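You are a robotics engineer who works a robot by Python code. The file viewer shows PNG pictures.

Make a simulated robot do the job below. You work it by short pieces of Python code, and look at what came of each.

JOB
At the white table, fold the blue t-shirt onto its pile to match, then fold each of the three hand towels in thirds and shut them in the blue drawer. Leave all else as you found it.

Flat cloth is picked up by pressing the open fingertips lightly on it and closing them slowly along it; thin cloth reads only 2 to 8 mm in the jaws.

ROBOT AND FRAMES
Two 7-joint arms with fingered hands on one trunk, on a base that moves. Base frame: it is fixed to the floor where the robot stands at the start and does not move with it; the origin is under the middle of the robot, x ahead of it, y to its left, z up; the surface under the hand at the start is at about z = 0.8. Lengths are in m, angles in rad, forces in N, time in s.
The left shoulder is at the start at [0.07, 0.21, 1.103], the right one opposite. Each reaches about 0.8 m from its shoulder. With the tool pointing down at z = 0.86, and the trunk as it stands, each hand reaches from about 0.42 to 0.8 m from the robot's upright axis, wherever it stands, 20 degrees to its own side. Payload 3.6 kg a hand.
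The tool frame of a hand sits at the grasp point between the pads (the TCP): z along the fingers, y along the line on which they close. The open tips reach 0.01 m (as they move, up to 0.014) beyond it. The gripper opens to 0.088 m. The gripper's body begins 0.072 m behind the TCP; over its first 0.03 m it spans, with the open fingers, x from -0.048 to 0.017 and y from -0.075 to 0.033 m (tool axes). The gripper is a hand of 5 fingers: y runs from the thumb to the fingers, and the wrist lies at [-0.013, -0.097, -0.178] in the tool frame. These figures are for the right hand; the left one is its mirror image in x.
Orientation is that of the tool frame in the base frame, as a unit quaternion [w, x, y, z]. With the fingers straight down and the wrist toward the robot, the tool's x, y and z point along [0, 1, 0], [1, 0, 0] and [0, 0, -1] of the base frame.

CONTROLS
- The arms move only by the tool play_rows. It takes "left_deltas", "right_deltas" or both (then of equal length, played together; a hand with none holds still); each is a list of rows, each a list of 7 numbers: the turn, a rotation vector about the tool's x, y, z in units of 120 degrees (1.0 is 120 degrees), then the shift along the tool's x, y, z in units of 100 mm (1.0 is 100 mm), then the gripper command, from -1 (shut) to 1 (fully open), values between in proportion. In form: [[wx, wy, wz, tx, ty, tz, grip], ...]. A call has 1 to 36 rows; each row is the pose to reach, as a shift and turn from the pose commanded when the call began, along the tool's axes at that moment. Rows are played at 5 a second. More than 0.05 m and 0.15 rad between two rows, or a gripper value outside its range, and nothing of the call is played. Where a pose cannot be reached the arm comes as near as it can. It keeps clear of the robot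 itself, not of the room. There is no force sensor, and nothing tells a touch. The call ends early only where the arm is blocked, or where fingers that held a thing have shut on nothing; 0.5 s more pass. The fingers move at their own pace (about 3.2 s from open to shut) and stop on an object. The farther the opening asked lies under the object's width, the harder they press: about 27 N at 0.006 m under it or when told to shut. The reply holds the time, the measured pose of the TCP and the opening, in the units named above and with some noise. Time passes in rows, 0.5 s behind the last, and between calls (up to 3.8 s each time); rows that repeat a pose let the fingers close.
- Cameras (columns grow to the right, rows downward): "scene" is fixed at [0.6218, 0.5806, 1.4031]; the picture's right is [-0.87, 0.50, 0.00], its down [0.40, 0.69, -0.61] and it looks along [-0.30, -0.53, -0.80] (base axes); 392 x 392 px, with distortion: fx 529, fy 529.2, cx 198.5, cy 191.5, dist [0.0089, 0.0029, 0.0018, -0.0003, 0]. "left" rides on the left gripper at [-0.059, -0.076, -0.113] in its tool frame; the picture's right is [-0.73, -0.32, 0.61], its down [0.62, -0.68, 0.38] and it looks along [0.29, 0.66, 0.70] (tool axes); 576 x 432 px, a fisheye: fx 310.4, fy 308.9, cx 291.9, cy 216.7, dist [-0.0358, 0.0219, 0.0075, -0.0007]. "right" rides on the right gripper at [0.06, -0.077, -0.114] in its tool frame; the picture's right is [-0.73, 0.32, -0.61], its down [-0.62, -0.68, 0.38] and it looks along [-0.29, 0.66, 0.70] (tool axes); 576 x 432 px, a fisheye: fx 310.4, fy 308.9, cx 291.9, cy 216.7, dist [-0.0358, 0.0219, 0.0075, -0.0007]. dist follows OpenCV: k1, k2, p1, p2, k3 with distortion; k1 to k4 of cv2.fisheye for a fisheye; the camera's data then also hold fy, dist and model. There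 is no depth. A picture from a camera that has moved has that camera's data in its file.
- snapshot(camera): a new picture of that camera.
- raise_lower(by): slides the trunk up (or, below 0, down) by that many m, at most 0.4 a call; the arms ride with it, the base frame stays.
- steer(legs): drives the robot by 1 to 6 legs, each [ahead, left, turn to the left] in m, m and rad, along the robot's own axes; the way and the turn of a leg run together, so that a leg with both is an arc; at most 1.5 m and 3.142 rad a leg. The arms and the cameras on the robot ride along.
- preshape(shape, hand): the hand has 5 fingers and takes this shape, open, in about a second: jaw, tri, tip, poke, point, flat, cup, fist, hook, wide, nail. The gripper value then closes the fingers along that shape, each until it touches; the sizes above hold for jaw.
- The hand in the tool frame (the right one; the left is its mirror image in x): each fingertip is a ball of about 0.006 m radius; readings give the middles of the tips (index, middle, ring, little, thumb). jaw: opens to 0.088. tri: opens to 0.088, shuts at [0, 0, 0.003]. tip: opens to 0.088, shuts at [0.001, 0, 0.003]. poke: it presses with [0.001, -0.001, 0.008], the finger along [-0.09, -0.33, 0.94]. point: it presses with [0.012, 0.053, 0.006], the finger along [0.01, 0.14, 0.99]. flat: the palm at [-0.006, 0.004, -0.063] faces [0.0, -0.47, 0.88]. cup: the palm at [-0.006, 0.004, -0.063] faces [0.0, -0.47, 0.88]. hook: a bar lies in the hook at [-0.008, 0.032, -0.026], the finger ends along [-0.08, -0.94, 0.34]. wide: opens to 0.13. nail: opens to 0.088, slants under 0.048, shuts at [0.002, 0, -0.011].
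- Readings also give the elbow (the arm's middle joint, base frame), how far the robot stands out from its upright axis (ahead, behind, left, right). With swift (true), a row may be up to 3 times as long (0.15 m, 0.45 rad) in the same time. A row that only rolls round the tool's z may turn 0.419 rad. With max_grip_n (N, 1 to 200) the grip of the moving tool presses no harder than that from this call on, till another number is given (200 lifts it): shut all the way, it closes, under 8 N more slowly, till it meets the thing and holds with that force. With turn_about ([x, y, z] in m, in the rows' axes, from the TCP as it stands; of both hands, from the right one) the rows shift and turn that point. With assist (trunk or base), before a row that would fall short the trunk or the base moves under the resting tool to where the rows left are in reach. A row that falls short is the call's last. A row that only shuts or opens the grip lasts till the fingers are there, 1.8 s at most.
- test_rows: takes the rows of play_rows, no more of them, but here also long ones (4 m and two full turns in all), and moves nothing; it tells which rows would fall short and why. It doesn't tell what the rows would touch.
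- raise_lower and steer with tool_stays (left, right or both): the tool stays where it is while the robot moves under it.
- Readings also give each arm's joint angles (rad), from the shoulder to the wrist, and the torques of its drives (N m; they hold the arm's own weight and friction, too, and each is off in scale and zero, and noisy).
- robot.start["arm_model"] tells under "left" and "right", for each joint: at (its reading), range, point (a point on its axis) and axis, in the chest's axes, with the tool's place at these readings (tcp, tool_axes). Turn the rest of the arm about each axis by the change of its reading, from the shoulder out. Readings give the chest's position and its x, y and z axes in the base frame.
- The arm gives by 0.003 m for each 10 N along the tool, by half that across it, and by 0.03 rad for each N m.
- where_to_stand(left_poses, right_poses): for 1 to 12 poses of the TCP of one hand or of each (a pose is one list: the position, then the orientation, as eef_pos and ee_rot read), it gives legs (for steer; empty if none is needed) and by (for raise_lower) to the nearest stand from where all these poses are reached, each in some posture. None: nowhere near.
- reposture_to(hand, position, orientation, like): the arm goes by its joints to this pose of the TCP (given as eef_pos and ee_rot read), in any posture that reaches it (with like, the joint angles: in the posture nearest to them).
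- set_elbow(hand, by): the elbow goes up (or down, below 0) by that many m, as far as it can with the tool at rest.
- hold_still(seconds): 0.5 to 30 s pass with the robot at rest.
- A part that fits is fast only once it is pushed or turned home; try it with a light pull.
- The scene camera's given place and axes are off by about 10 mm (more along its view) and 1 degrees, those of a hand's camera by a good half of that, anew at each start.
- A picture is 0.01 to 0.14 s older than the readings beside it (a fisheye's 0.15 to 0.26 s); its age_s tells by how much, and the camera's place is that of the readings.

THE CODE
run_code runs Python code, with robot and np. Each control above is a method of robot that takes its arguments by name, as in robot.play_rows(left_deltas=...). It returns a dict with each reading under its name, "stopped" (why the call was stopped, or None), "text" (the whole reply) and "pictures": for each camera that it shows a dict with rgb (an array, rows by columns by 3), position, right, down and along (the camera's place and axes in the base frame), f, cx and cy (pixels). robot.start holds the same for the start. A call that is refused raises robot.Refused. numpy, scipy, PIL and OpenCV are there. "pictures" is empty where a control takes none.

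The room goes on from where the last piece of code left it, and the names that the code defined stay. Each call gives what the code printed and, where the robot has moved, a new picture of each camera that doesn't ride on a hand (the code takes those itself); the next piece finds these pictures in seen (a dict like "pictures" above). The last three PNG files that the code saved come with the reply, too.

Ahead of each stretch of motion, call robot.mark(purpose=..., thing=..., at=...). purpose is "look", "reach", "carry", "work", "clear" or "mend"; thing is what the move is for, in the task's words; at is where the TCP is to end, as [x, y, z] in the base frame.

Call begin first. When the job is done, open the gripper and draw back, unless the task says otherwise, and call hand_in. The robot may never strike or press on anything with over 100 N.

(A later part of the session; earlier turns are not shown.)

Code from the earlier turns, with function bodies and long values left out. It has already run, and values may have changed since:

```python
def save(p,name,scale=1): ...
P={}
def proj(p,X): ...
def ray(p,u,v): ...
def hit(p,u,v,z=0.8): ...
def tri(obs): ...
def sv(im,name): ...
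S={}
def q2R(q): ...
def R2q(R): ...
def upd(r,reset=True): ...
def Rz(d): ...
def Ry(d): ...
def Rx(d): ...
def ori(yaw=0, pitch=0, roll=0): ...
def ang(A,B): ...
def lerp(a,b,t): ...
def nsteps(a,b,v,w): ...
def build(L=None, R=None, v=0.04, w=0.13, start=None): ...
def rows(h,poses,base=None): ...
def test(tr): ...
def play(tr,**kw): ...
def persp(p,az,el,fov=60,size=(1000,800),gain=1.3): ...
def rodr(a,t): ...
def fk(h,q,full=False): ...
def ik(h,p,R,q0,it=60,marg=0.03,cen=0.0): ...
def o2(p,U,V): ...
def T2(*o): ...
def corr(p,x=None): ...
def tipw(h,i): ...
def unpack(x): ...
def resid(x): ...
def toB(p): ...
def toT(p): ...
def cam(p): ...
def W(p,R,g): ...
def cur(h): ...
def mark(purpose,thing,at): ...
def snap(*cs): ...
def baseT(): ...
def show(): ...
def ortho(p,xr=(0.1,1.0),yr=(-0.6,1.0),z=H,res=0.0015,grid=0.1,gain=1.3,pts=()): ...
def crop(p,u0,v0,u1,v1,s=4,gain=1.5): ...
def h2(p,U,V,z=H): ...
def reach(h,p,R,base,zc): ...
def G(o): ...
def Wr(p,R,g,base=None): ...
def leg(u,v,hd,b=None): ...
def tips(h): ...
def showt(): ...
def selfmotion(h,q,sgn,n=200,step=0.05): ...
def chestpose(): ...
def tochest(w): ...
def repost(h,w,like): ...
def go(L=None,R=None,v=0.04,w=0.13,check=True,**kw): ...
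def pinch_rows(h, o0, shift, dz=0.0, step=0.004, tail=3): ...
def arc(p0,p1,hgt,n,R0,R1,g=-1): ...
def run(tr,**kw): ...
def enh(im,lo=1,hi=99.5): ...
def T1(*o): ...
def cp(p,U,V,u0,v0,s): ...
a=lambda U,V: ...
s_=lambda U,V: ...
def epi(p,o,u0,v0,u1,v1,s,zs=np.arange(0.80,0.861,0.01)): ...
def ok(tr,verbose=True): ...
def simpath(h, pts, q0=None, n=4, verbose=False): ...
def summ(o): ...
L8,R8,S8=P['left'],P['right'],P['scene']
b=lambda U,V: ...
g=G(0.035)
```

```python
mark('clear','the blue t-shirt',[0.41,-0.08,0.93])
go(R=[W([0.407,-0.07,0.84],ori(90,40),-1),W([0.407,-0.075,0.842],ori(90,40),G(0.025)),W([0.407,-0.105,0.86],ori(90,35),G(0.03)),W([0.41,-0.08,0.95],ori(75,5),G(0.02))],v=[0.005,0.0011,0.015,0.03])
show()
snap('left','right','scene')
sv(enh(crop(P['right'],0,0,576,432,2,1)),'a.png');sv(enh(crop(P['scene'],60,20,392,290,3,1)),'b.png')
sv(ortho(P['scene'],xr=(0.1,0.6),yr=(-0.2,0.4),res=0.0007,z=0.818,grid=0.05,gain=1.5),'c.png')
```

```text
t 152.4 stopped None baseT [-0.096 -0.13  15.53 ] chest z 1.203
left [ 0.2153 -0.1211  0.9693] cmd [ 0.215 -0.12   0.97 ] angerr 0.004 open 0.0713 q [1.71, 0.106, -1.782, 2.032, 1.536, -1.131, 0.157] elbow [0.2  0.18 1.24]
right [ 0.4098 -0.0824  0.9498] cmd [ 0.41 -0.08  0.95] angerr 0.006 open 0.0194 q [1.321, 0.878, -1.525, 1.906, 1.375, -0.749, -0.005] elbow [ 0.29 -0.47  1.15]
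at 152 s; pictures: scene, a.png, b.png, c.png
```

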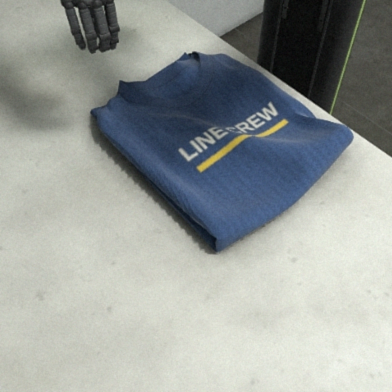

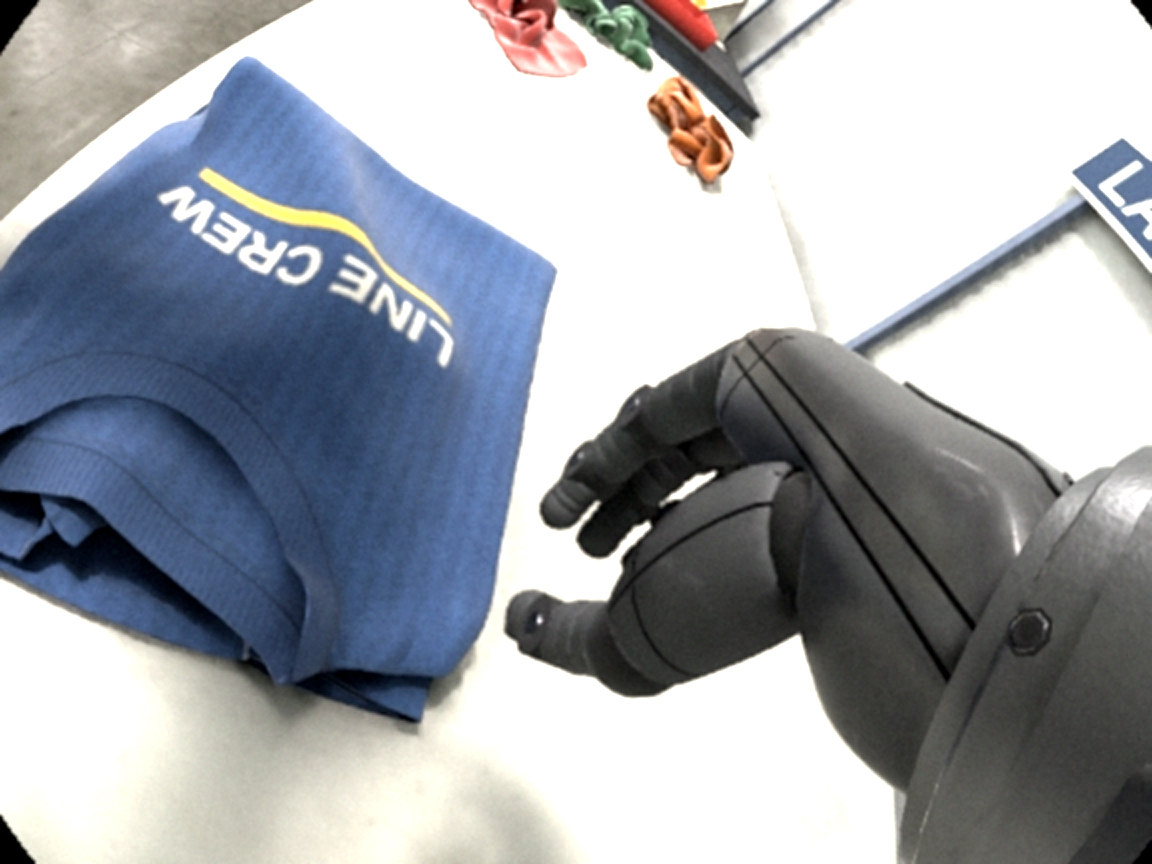

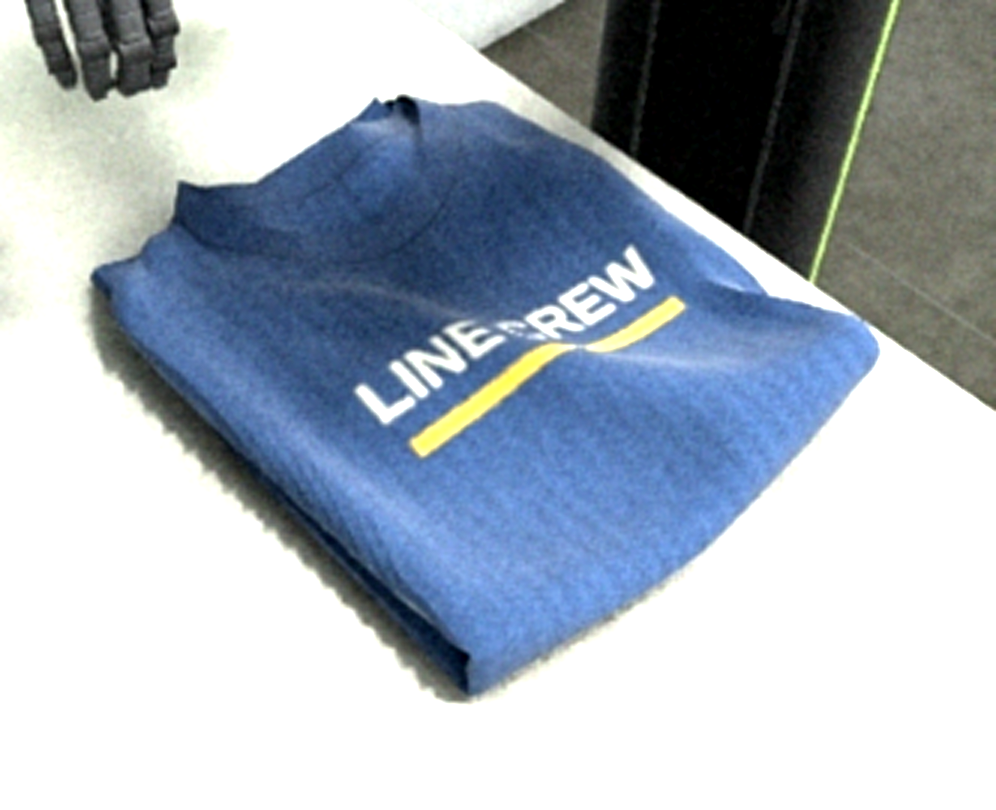

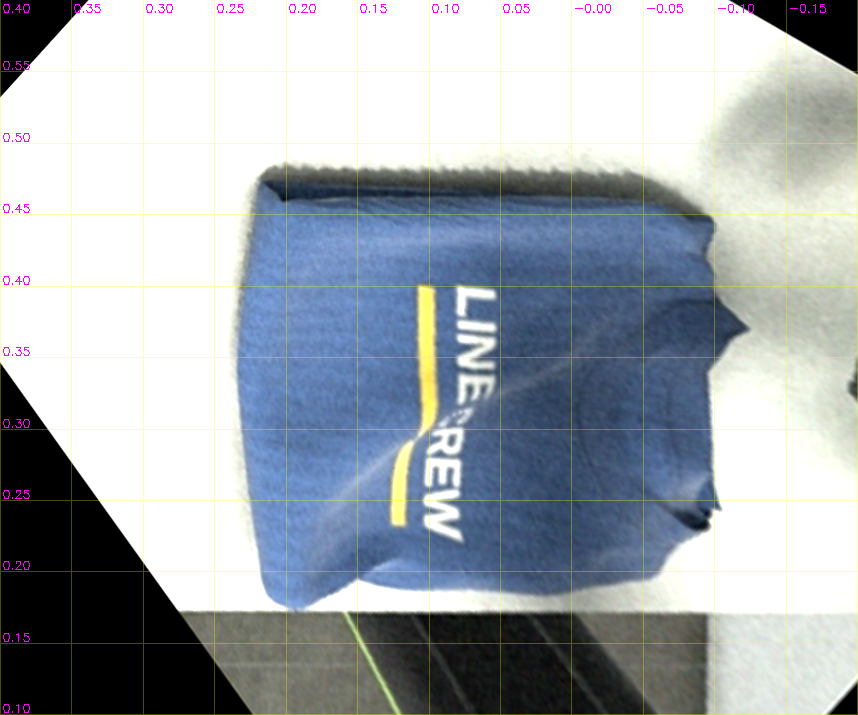

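```python
c0=np.array([0.12,-0.06,0])
def piv(p,a): p=np.array(p,float); return c0+Rz(a)@(p-c0)
pl,pr=[0.235,0.12,0.818],[0.41,0.012,0.818]
for B in((-0.17,-0.13,10),(-0.2,-0.13,10),(-0.2,-0.15,15),(-0.18,-0.1,5)):
    l=simpath('left',[(piv(pl,a),ori(5+a),B,1.2) for a in(0,-30,-60,-90)],S['left_joint angles'])
    r=simpath('right',[(piv(pr,a),ori(80+a),B,1.2) for a in(0,-30,-60,-90)],S['right_joint angles'])
    print(B,'L',summ(l),[x[1][3].round(2) for x in l],'R',summ(r),[x[1][3].round(2) for x in r],r[-1][2].round(2))
for B in((-0.42,-0.255,0),(-0.48,-0.255,0)):
  for zc in(1.1,1.2):
    for pit in(60,75):
        o=[simpath(h,[([0.125,v,0.80],ori(0,pit),B,zc)],S[h+'_joint angles'])[0] for h,v in(('left',-0.17),('right',-0.34))]
        print(B,zc,pit,summ(o),[(x[1].round(1),x[2].round(2)) for x in o])
```

```text
(-0.17, -0.13, 10) L ok ok ok ok [np.float64(2.11), np.float64(1.79), np.float64(1.49), np.float64(1.27)] R ok ok ok ok [np.float64(0.86), np.float64(1.49), np.float64(2.02), np.float64(2.44)] [ 0.03 -0.61  1.11]
(-0.2, -0.13, 10) L ok ok ok ok [np.float64(2.01), np.float64(1.66), np.float64(1.33), np.float64(1.09)] R ok ok ok ok [np.float64(0.51), np.float64(1.34), np.float64(1.91), np.float64(2.37)] [ 0.01 -0.6   1.11]
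(-0.2, -0.15, 15) L ok ok ok ok [np.float64(1.93), np.float64(1.57), np.float64(1.24), np.float64(1.0)] R ok ok ok ok [np.float64(0.68), np.float64(1.41), np.float64(1.97), np.float64(2.41)] [ 0.04 -0.61  1.11]
(-0.18, -0.1, 5) L ok ok ok ok [np.float64(2.14), np.float64(1.82), np.float64(1.51), np.float64(1.26)] R ok ok ok ok [np.float64(0.69), np.float64(1.38), np.float64(1.91), np.float64(2.37)] [-0.02 -0.59  1.11]
(-0.42, -0.255, 0) 1.1 60 ok ok [(array([ 0.8,  0.6, -1.6,  1.8, -1. , -1.4,  1.9]), array([-0.16,  0.1 ,  0.91])), (array([ 0.2,  0.4, -0.9,  1.8, -1.3, -0.9,  1.6]), array([-0.27, -0.57,  0.82]))]
(-0.42, -0.255, 0) 1.1 75 ok ok [(array([ 0.6,  0.5, -1.5,  1.6, -1.4, -1.4,  2. ]), array([-0.19,  0.08,  0.88])), (array([ 0.1,  0.3, -0.7,  1.6, -2. , -0.8,  2.1]), array([-0.3 , -0.53,  0.8 ]))]
(-0.42, -0.255, 0) 1.2 60 ok ok [(array([ 0.6,  0.5, -1.6,  1.4, -1.2, -1.3,  2.1]), array([-0.19,  0.06,  0.96])), (array([ 0.1,  0.2, -0.7,  1.4, -1.8, -0.7,  2.1]), array([-0.3 , -0.52,  0.9 ]))]
(-0.42, -0.255, 0) 1.2 75 ok ok [(array([ 0.5,  0.3, -1.4,  1.1, -1.5, -1.4,  2.4]), array([-0.21,  0.02,  0.94])), (array([ 0. , -0.4,  0.2,  1.1, -0.4,  0.9,  0. ]), array([-0.32, -0.36,  0.91]))]
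(-0.48, -0.255, 0) 1.1 60 ok ok [(array([ 0.8,  0.5, -1.5,  1.6, -1. , -1.2,  1.9]), array([-0.21,  0.08,  0.9 ])), (array([ 0.3,  0.3, -0.8,  1.6, -1.3, -0.7,  1.6]), array([-0.3 , -0.54,  0.82]))]
(-0.48, -0.255, 0) 1.1 75 ok ok [(array([ 0.7,  0.4, -1.4,  1.4, -1.4, -1.2,  2.1]), array([-0.23,  0.06,  0.88])), (array([ 0.2,  0.2, -0.6,  1.4, -2. , -0.7,  2.2]), array([-0.32, -0.5 ,  0.81]))]
(-0.48, -0.255, 0) 1.2 60 ok ok [(array([ 0.6,  0.4, -1.4,  1.2, -1.2, -1.1,  2.2]), array([-0.23,  0.03,  0.96])), (array([ 0.2,  0.1, -0.6,  1.2, -1.9, -0.7,  2.2]), array([-0.32, -0.49,  0.91]))]
(-0.48, -0.255, 0) 1.2 75 ok ok [(array([ 0.6,  0.2, -1.4,  0.8, -1.6, -1.3,  2.5]), array([-0.24, -0.02,  0.95])), (array([ 0.3, -0.3,  0.3,  0.8, -0.4,  0.9, -0. ]), array([-0.31, -0.37,  0.93]))]
at 152 s; pictures: none, as the robot has not moved
```

```python
mark('reach','the folded blue t-shirt',[0.41,0.012,0.818])
upd(robot.steer(legs=[leg(-0.185,-0.13,10)]))
g=G(0.025)
go([W([0.235,0.12,0.87],ori(5),g),W([0.235,0.12,0.83],ori(5),g),W([0.235,0.12,0.816],ori(5),g)],[W([0.41,0.012,0.87],ori(80),g),W([0.41,0.012,0.83],ori(80),g),W([0.41,0.012,0.816],ori(80),g)],v=[0.04,0.018,0.006],w=0.14)
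show();showt()
```

```text
t 158.5 stopped None baseT [-0.187 -0.133 10.259] chest z 1.2031
left [0.2364 0.1214 0.8177] cmd [0.235 0.12  0.816] angerr 0.002 open 0.0249 q [1.257, 0.908, -1.925, 2.039, 0.37, -1.002, 1.538] elbow [-0.    0.34  1.13]
right [0.4115 0.0141 0.8175] cmd [0.41  0.012 0.816] angerr 0.005 open 0.0255 q [1.143, 0.063, -1.415, 0.677, 1.674, -0.817, -0.827] elbow [ 0.19 -0.27  1.08]
left tips z [0.8148 0.8145 0.8172 0.8277 0.8153] local z [0.0029, 0.0032, 0.0004, -0.0101, 0.0024] tq [7.75, 0.28, 3.06, 1.48, 0.16, -0.04, -0.01]
right tips z [0.8141 0.8148 0.8175 0.8275 0.8151] local z [0.0033, 0.0026, 0.0, -0.01, 0.0025] tq [12.45, -1.17, 2.42, 0.73, 0.02, -0.05, -0.03]
at 159 s; pictures: scene
```

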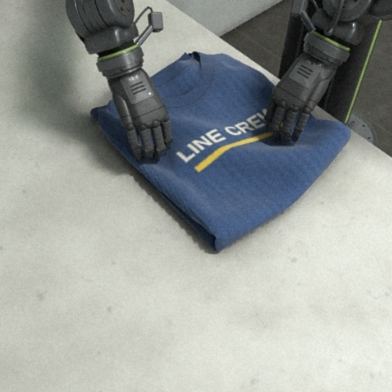

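```python
pl[2]=pr[2]=0.8155
mark('work','the folded blue t-shirt: turn its collar to the table edge',piv(pr,-90))
A_=np.linspace(0,-45,10)[1:]
run({'left':[W(piv(pl,a),ori(5+a),g) for a in A_],'right':[W(piv(pr,a),ori(80+a),g) for a in A_]});show()
snap('scene');save(P['scene'],'a.png',2)
```

```text
t 161.3 stopped None baseT [-0.187 -0.133 10.259] chest z 1.2023
left [ 0.3301 -0.0132  0.8176] cmd [ 0.3286 -0.014   0.8155] angerr 0.004 open 0.0241 q [1.52, 0.405, -2.189, 1.539, 1.031, -0.347, 0.707] elbow [0.11 0.24 1.17]
right [ 0.378  -0.2119  0.8179] cmd [ 0.376  -0.2141  0.8155] angerr 0.008 open 0.0238 q [1.07, 0.867, -1.553, 1.689, 0.77, -0.695, 0.695] elbow [ 0.15 -0.5   1.1 ]
at 161 s; pictures: scene, a.png
```

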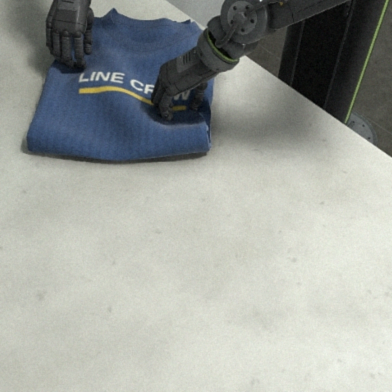

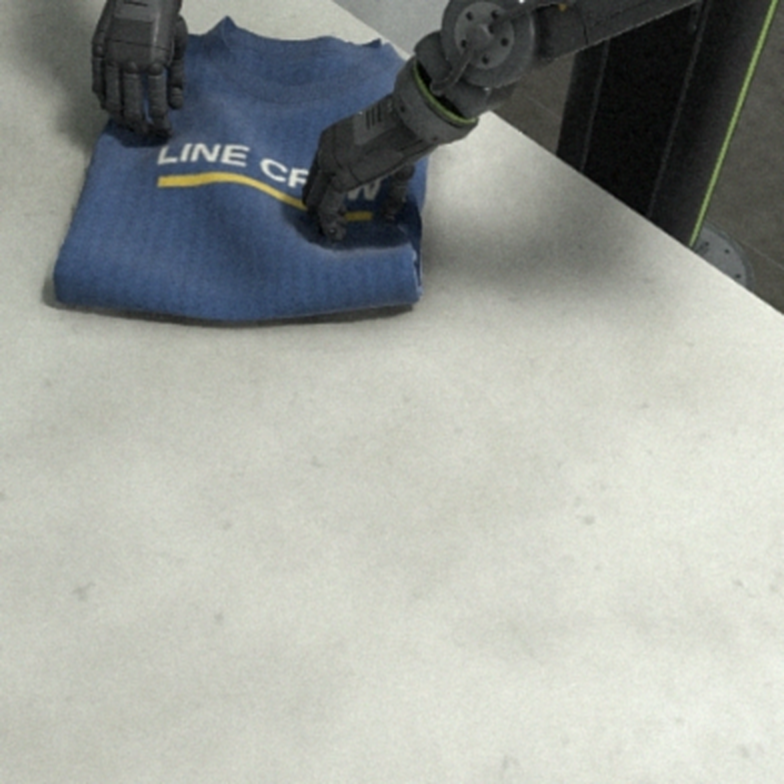

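```python
A_=np.linspace(-45,-90,10)[1:]
run({'left':[W(piv(pl,a),ori(5+a),g) for a in A_],'right':[W(piv(pr,a),ori(80+a),g) for a in A_]});show()
mark('clear','the folded blue t-shirt',[0.24,-0.36,0.90])
go([W([0.30,-0.175,0.85],ori(-85),g),W([0.27,-0.16,0.92],ori(-50,5),G(0.045))],[W([0.195,-0.35,0.85],ori(-10),g),W([0.25,-0.35,0.92],ori(-5,10),G(0.045))],v=0.03);show()
upd(robot.steer(legs=[leg(-0.44,-0.245,0)]));show()
snap('left','right','scene')
save(P['left'],'left.png',2);save(P['right'],'right.png',2)
```

```text
t 163.9 stopped None baseT [-0.187 -0.133 10.259] chest z 1.2025
left [ 0.3018 -0.1746  0.8162] cmd [ 0.3    -0.175   0.8155] angerr 0.005 open 0.0165 q [1.276, 0.068, -1.838, 1.161, 1.878, -0.668, -0.799] elbow [0.13 0.13 1.11]
right [ 0.1949 -0.3487  0.8178] cmd [ 0.192  -0.35    0.8155] angerr 0.006 open 0.0264 q [0.63, 1.323, -1.501, 2.393, 0.075, -1.281, 1.799] elbow [ 0.03 -0.6   1.12]
t 166.1 stopped None baseT [-0.187 -0.133 10.259] chest z 1.2033
left [ 0.2719 -0.16    0.9196] cmd [ 0.27 -0.16  0.92] angerr 0.001 open 0.0441 q [1.529, 0.29, -1.89, 1.827, 0.887, -0.672, 0.848] elbow [0.13 0.2  1.18]
right [ 0.2518 -0.35    0.9195] cmd [ 0.25 -0.35  0.92] angerr 0.003 open 0.0429 q [0.787, 1.443, -1.339, 2.51, 0.215, -1.276, 1.618] elbow [ 0.02 -0.61  1.16]
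t 168.4 stopped None baseT [-0.447 -0.244 -0.455] chest z 1.2033
left [ 0.0048 -0.3562  0.92  ] cmd [ 0.0048 -0.3562  0.92  ] angerr 0.000 open 0.0441 q [1.529, 0.29, -1.892, 1.827, 0.888, -0.672, 0.846] elbow [-0.07  0.03  1.18]
right [-0.0501 -0.5391  0.9196] cmd [-0.0501 -0.5391  0.9196] angerr 0.000 open 0.0429 q [0.785, 1.443, -1.339, 2.512, 0.211, -1.276, 1.62] elbow [-0.32 -0.75  1.16]
at 168 s; pictures: scene, left.png, right.png
```

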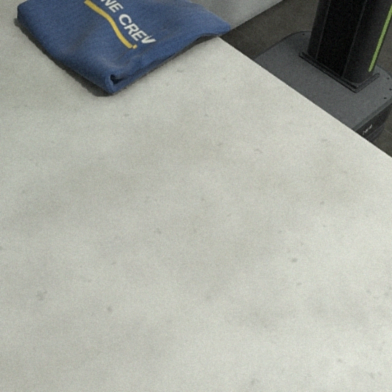

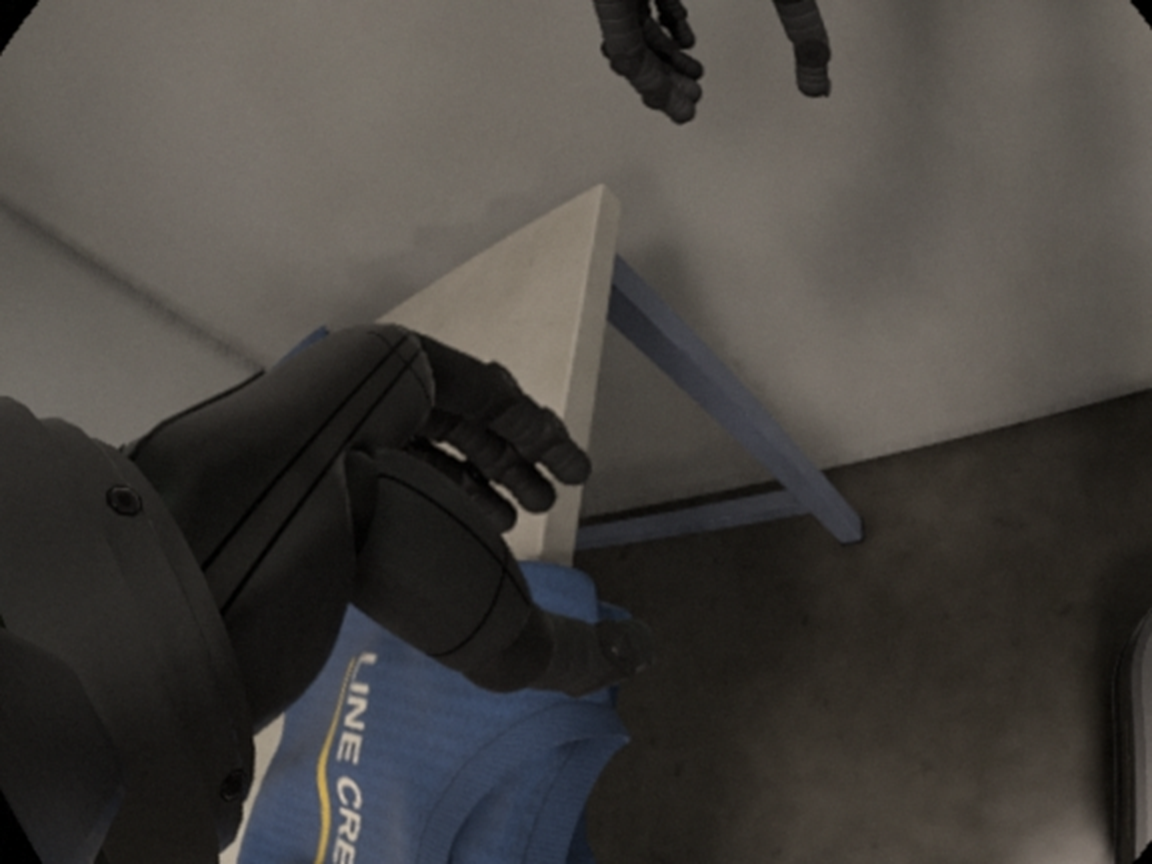

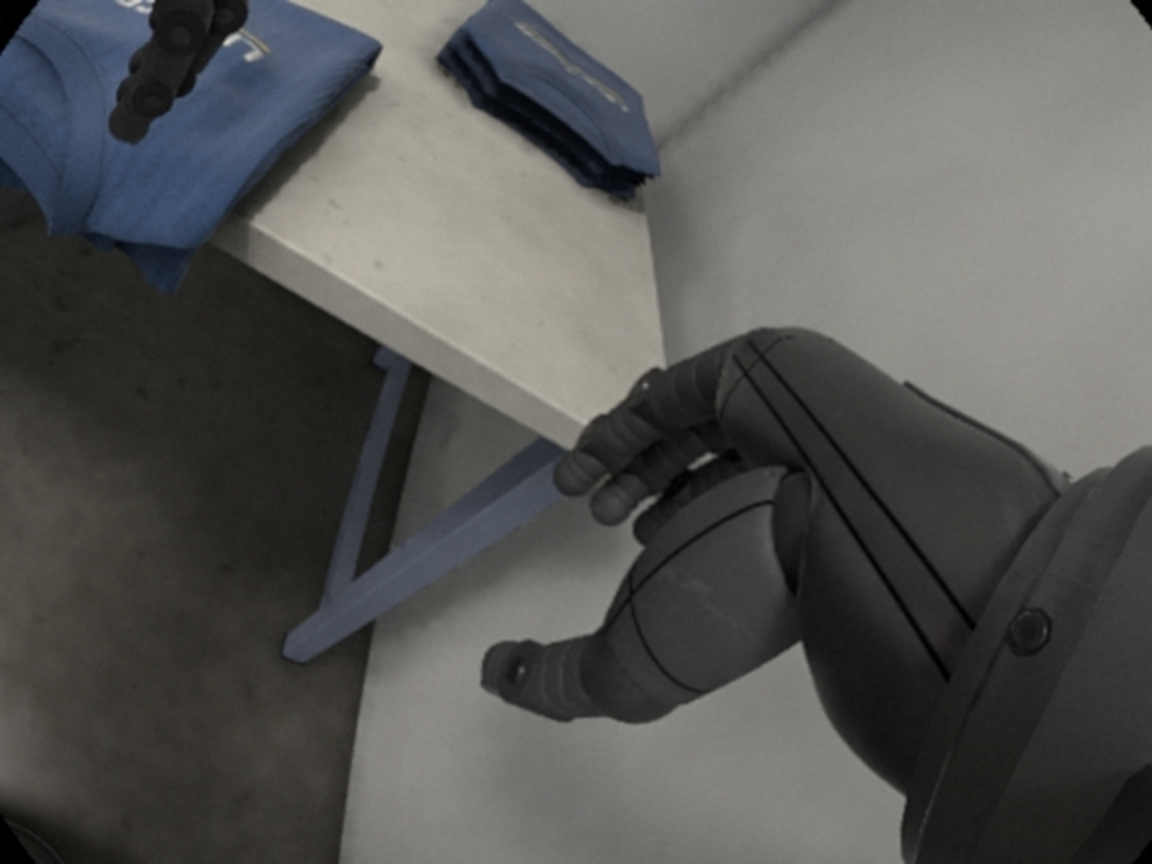

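```python
print(S['stands out'])
mark('reach','the folded blue t-shirt: overhanging shoulders',[0.02,-0.365,0.83])
go([W([0.02,-0.17,0.84],ori(-12,60),1)],[W([0.02,-0.365,0.84],ori(12,60),1)],w=0.14);show();print(S['stands out'])
snap('left','right')
sv(enh(crop(P['left'],0,0,576,432,2,1)),'a.png');sv(enh(crop(P['right'],0,0,576,432,2,1)),'b.png')
```

```text
[0.5, 0.27, 0.33, 0.58]
t 171.6 stopped None baseT [-0.447 -0.244 -0.341] chest z 1.2035
left [ 0.0209 -0.1699  0.8402] cmd [ 0.02 -0.17  0.84] angerr 0.007 open 0.0879 q [0.492, 0.684, -1.559, 1.812, -1.318, -1.215, 2.028] elbow [-0.25  0.14  0.98]
right [ 0.0209 -0.3646  0.84  ] cmd [ 0.02  -0.365  0.84 ] angerr 0.007 open 0.0867 q [0.524, 0.798, -1.593, 1.834, -1.34, -1.206, 2.138] elbow [-0.26 -0.65  1.  ]
[0.5, 0.27, 0.44, 0.47]
at 172 s; pictures: scene, a.png, b.png
```

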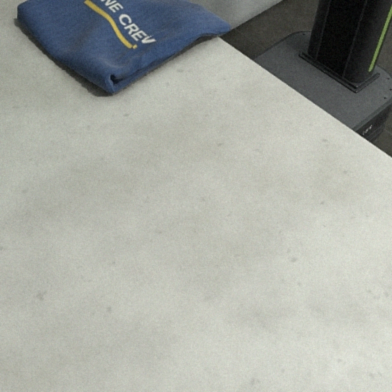

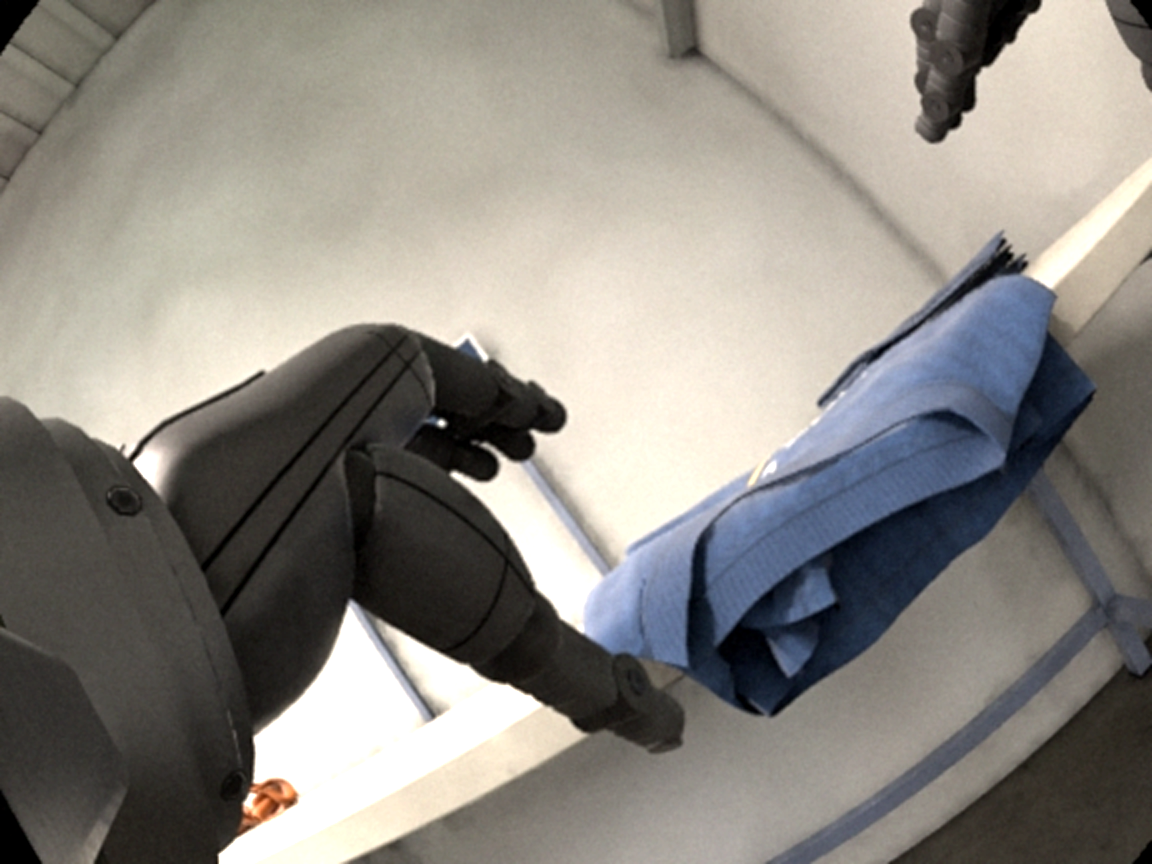

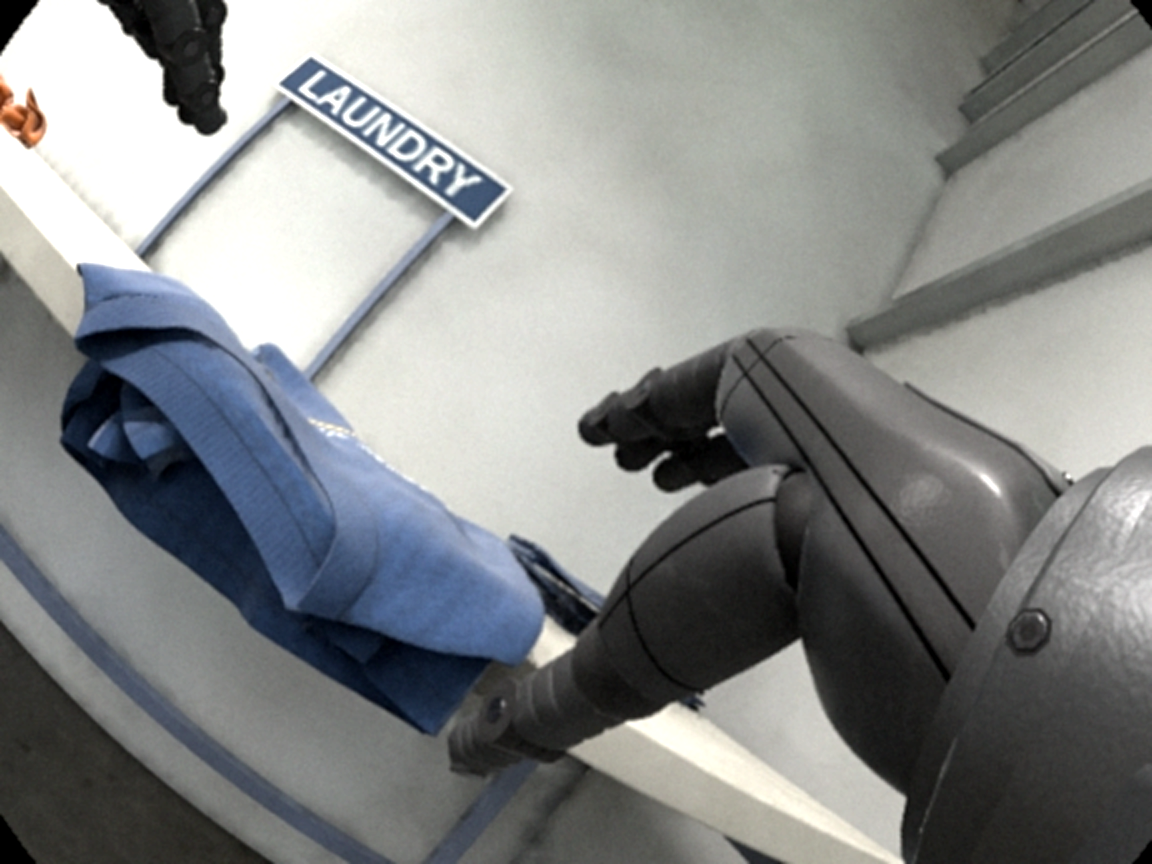

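```python
L9,R9=P['left'],P['right']
for n,a_,b_ in(('far hem',(1095,391),(436,735)),('near hem',(771,714),(62,440)),('far collar',(1004,464),(290,608)),('near collar',(712,642),(76,342)),('near collar2',(688,667),(76,342)),('far shoulder',(1055,294),(520,663)),('near shoulder',(586,635),(80,265)),('mid hem',(985,537),(250,622))):
    print(n,end=' ');T2((L9,)+a_,(R9,)+b_)
```

```text
far hem [ 0.1292 -0.3879  0.7502] [0.0007 0.0007]
near hem [ 0.1251 -0.1706  0.7392] [0.0007 0.0007]
far collar [ 0.1024 -0.3095  0.7656] [0.0007 0.0007]
near collar [ 0.0851 -0.1744  0.7878] [0.0021 0.0021]
near collar2 [ 0.1069 -0.1578  0.7819] [0.0012 0.0012]
far shoulder [ 0.1177 -0.3948  0.8003] [0.0005 0.0005]
near shoulder [ 0.1019 -0.1344  0.8121] [0.0057 0.0057]
mid hem [ 0.1343 -0.2949  0.7379] [0.0004 0.0004]
at 172 s; pictures: none, as the robot has not moved
```

```python
B=baseT()
for zc in(1.05,1.1):
  for pit in(85,95):
    o=[simpath(h,[([0.02,v,0.84-1.2+zc],ori(y,60),B,zc),([0.06,v,0.77],ori(y,pit),B,zc),([0.14,v,0.772],ori(y,pit),B,zc),([0.135,v,0.81],ori(y,85),B,zc),([0.2,v,1.0],ori(y,70),B,zc)],S[h+'_joint angles']) for h,v,y in(('left',-0.187,-12),('right',-0.362,12))]
    print(zc,pit,[summ(x) for x in o],o[1][2][1].round(2),o[1][2][2].round(2))
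```

```text
1.05 85 ['ok ok ok ok ok', 'ok ok ok ok ok'] [ 0.48  0.53 -1.11  1.39 -1.88 -1.05  2.51] [-0.24 -0.59  0.81]
1.05 95 ['ok ok ok ok ok', 'ok ok ok ok ok'] [ 0.5   0.43 -1.12  1.17 -2.05 -1.25  2.67] [-0.23 -0.56  0.8 ]
1.1 85 ['ok ok ok ok ok', 'ok ok ok ok ok'] [ 0.49  0.44 -1.17  1.14 -1.95 -1.17  2.65] [-0.23 -0.56  0.85]
1.1 95 ['ok ok ok ok ok', 'ok ok ok ok ok'] [ 0.51  0.29 -1.14  0.85 -2.12 -1.38  2.82] [-0.22 -0.52  0.84]
at 172 s; pictures: none, as the robot has not moved
```

```python
mark('reach','the folded blue t-shirt: thumbs under the hem',[0.141,-0.362,0.772])
upd(robot.raise_lower(by=-0.15))
go([W([0.06,-0.19,0.768],ori(-12,95),1),W([0.141,-0.19,0.77],ori(-12,95),1)],[W([0.06,-0.36,0.768],ori(12,95),1),W([0.141,-0.36,0.77],ori(12,95),1)],v=[0.03,0.02],w=0.13);show();print(S['stands out'])
print(tips('left').round(3),tips('right').round(3))
snap('left','right')
sv(enh(crop(P['left'],0,0,576,432,2,1)),'a.png');sv(enh(crop(P['right'],0,0,576,432,2,1)),'b.png')
```

```text
t 176.5 stopped None baseT [-0.447 -0.244 -0.341] chest z 1.0535
left [ 0.1407 -0.1891  0.7696] cmd [ 0.141 -0.19   0.77 ] angerr 0.009 open 0.0879 q [0.49, 0.29, -1.117, 1.108, -2.089, -1.265, 2.59] elbow [-0.22  0.03  0.79]
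right [ 0.1408 -0.3601  0.7692] cmd [ 0.141 -0.36   0.77 ] angerr 0.002 open 0.087 q [0.482, 0.426, -1.11, 1.171, -2.072, -1.26, 2.674] elbow [-0.23 -0.56  0.8 ]
[0.6, 0.27, 0.35, 0.39]
[[ 0.137 -0.194  0.819]
 [ 0.141 -0.178  0.82 ]
 [ 0.141 -0.165  0.82 ]
 [ 0.128 -0.149  0.816]
 [ 0.146 -0.19   0.72 ]] [[ 0.139 -0.355  0.816]
 [ 0.141 -0.37   0.82 ]
 [ 0.142 -0.383  0.82 ]
 [ 0.129 -0.4    0.815]
 [ 0.146 -0.36   0.72 ]]
at 177 s; pictures: scene, a.png, b.png
```

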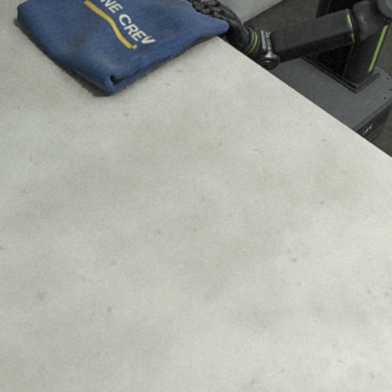

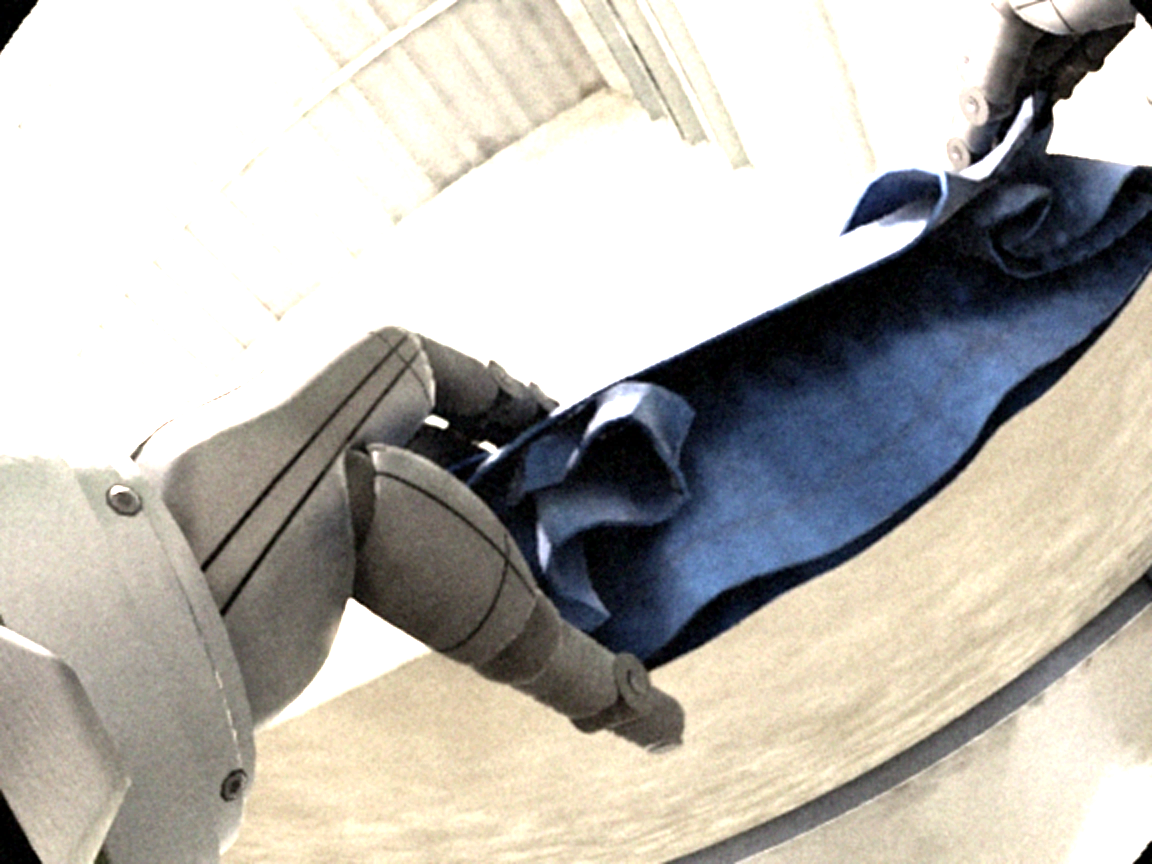

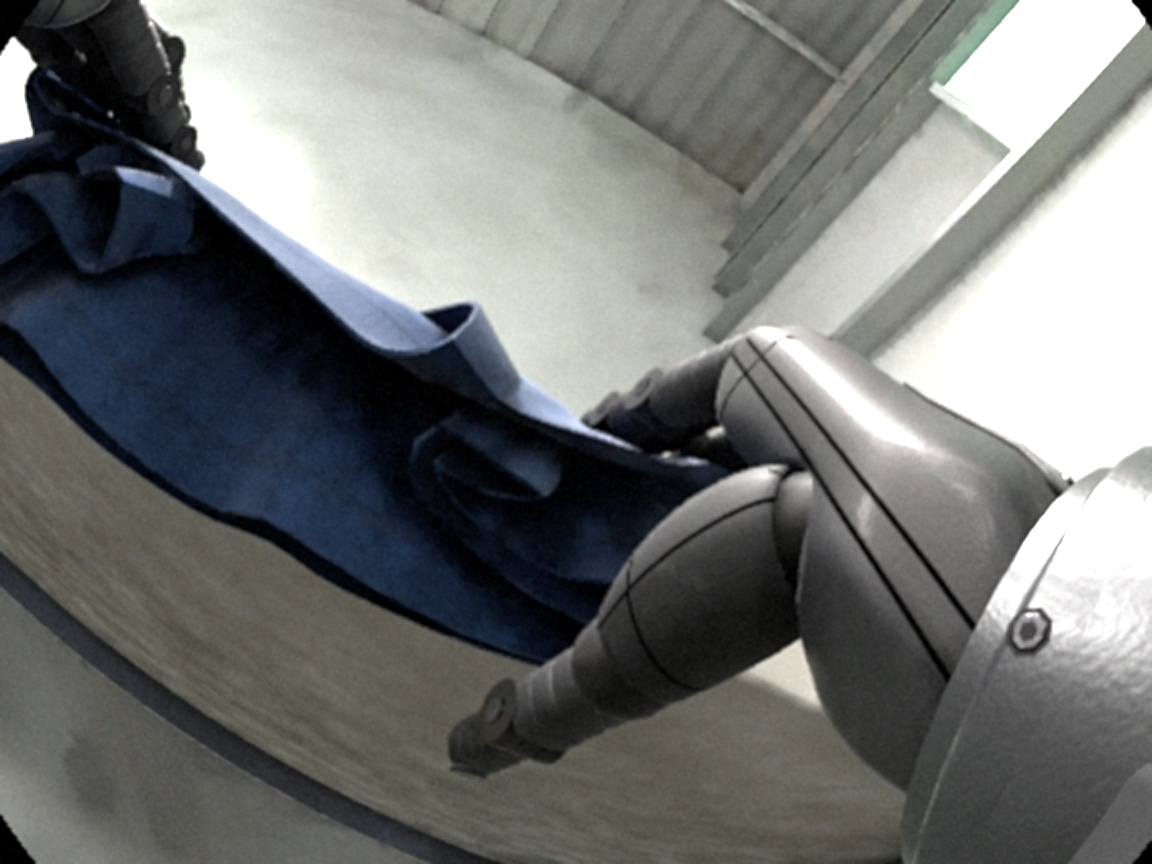

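```python
mark('work','clamp the folded blue t-shirt',[0.138,-0.36,0.812])
tr={'left':[],'right':[]}
for i in range(1,22):
    o=max(0.088-0.005*i,0); t=min(i/17,1); o_=o if o>0.012 else 0
    for h,v,y in(('left',-0.19,-12),('right',-0.36,12)):
        tr[h].append(W([0.141-0.003*min(1,3*t),v,0.77+0.042*t],ori(y,95-7*t),G(o_)))
run(tr,max_grip_n=20);show();print(S['left_fingertips'],S['right_fingertips'])
snap('left','right')
sv(enh(crop(P['left'],0,0,576,432,2,1)),'a.png');sv(enh(crop(P['right'],0,0,576,432,2,1)),'b.png')
```

```text
t 182.4 stopped None baseT [-0.447 -0.244 -0.341] chest z 1.0534
left [ 0.1381 -0.1894  0.811 ] cmd [ 0.138 -0.19   0.812] angerr 0.007 open 0.0104 q [0.435, 0.414, -1.037, 1.484, -1.918, -1.012, 2.339] elbow [-0.23  0.07  0.8 ]
right [ 0.1402 -0.3599  0.8066] cmd [ 0.138 -0.36   0.812] angerr 0.006 open 0.0043 q [0.438, 0.555, -1.038, 1.513, -1.902, -1.019, 2.457] elbow [-0.24 -0.6   0.81]
[[-0.0045, 0.013, 0.004], [0.0089, 0.0129, 0.0035], [0.0248, 0.0086, 0.0013], [0.0361, 0.008, -0.0103], [-0.0019, -0.002, -0.0017]] [[0.0031, 0.0008, -0.0001], [-0.0094, 0.0044, 0.0009], [-0.023, 0.0048, 0.0006], [-0.0356, 0.0049, -0.01], [-0.0001, -0.0321, 0.0041]]
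at 182 s; pictures: scene, a.png, b.png
```

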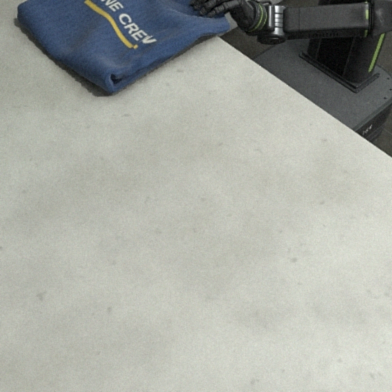

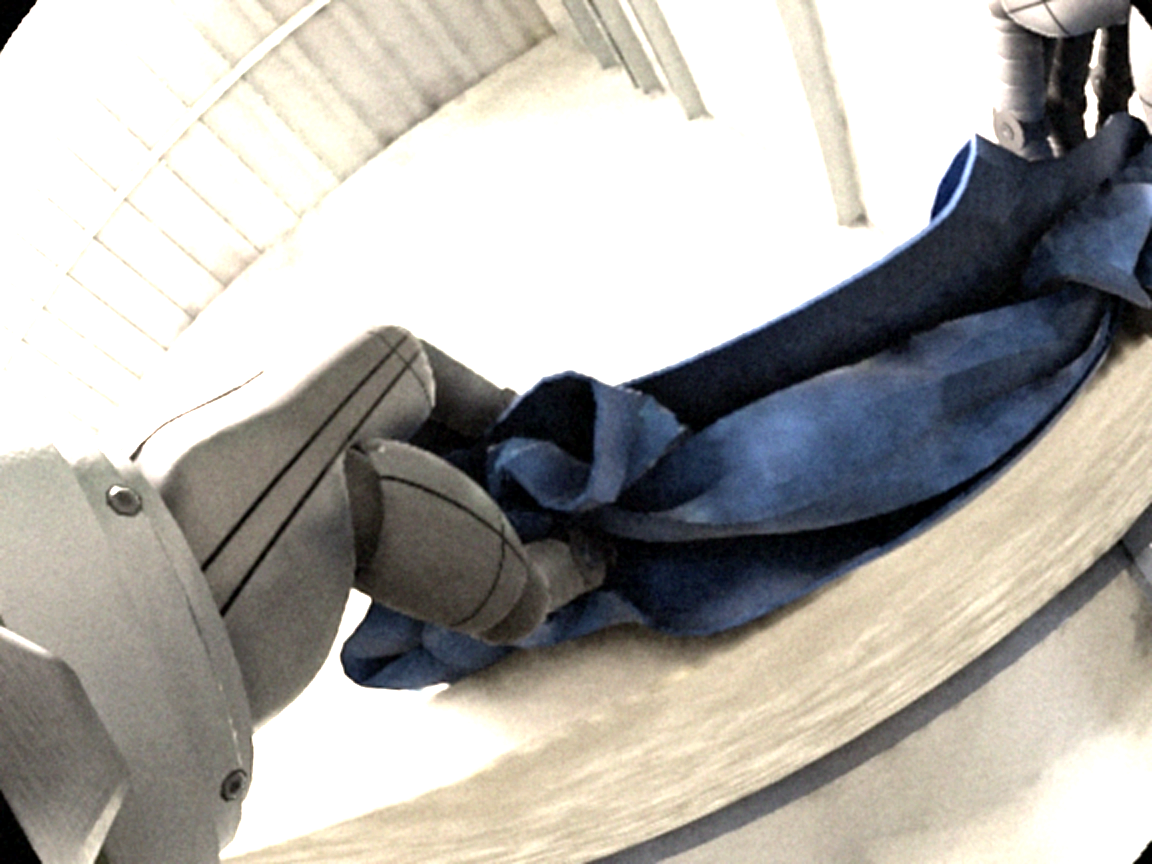

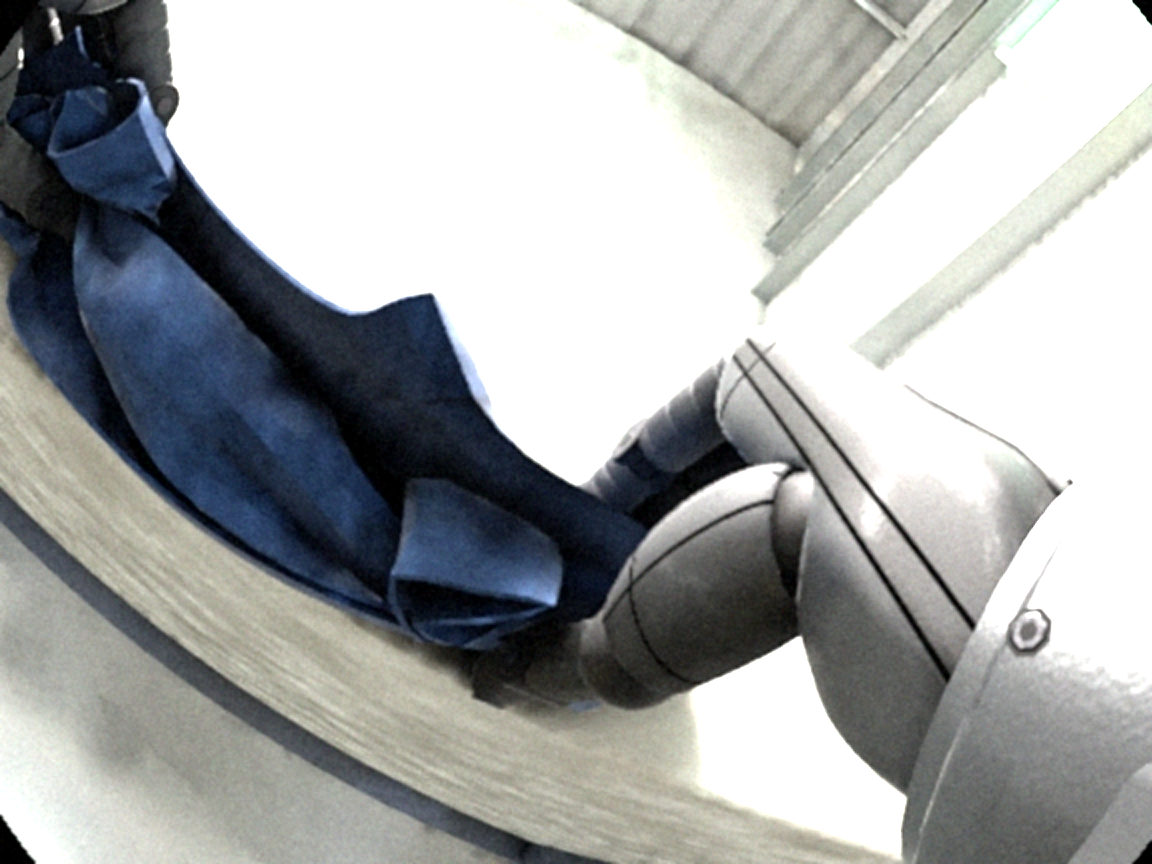

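```python
mark('mend','the folded blue t-shirt: scoop the hem again',[0.124,-0.36,0.808])
def both(u,z,pit,g,vl=-0.19,vr=-0.36): return W([u,vl,z],ori(-12,pit),g),W([u,vr,z],ori(12,pit),g)
tr={'left':[],'right':[]}
def add(*a,**k):
    l,r=both(*a,**k);tr['left'].append(l);tr['right'].append(r)
for i in range(1,17):
    t=i/16; add(0.134,0.810-0.040*t,88+12*t,G(0.012+0.076*t))
for u in(0.140,0.146): add(u,0.770,100,1)
for z in(0.782,0.794,0.804): add(0.146,z,100,1)
for u in(0.138,0.130,0.122): add(u,0.806,100,1)
for z in(0.815,0.825): add(0.122,z,99,1)
run(tr);show()
print(tips('left')[4].round(3),tips('right')[4].round(3))
snap('left','right')
sv(enh(crop(P['left'],0,0,576,432,2,1)),'a.png');sv(enh(crop(P['right'],0,0,576,432,2,1)),'b.png')
```

```text
t 189.1 stopped None baseT [-0.447 -0.244 -0.341] chest z 1.0533
left [ 0.1217 -0.1891  0.8241] cmd [ 0.122 -0.19   0.825] angerr 0.008 open 0.0879 q [0.428, 0.358, -1.019, 1.367, -2.135, -1.178, 2.485] elbow [-0.23  0.05  0.79]
right [ 0.1223 -0.36    0.8244] cmd [ 0.122 -0.36   0.825] angerr 0.006 open 0.0876 q [0.417, 0.499, -1.004, 1.426, -2.1, -1.178, 2.573] elbow [-0.25 -0.58  0.8 ]
[ 0.131 -0.191  0.775] [ 0.131 -0.358  0.776]
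at 189 s; pictures: scene, a.png, b.png
```

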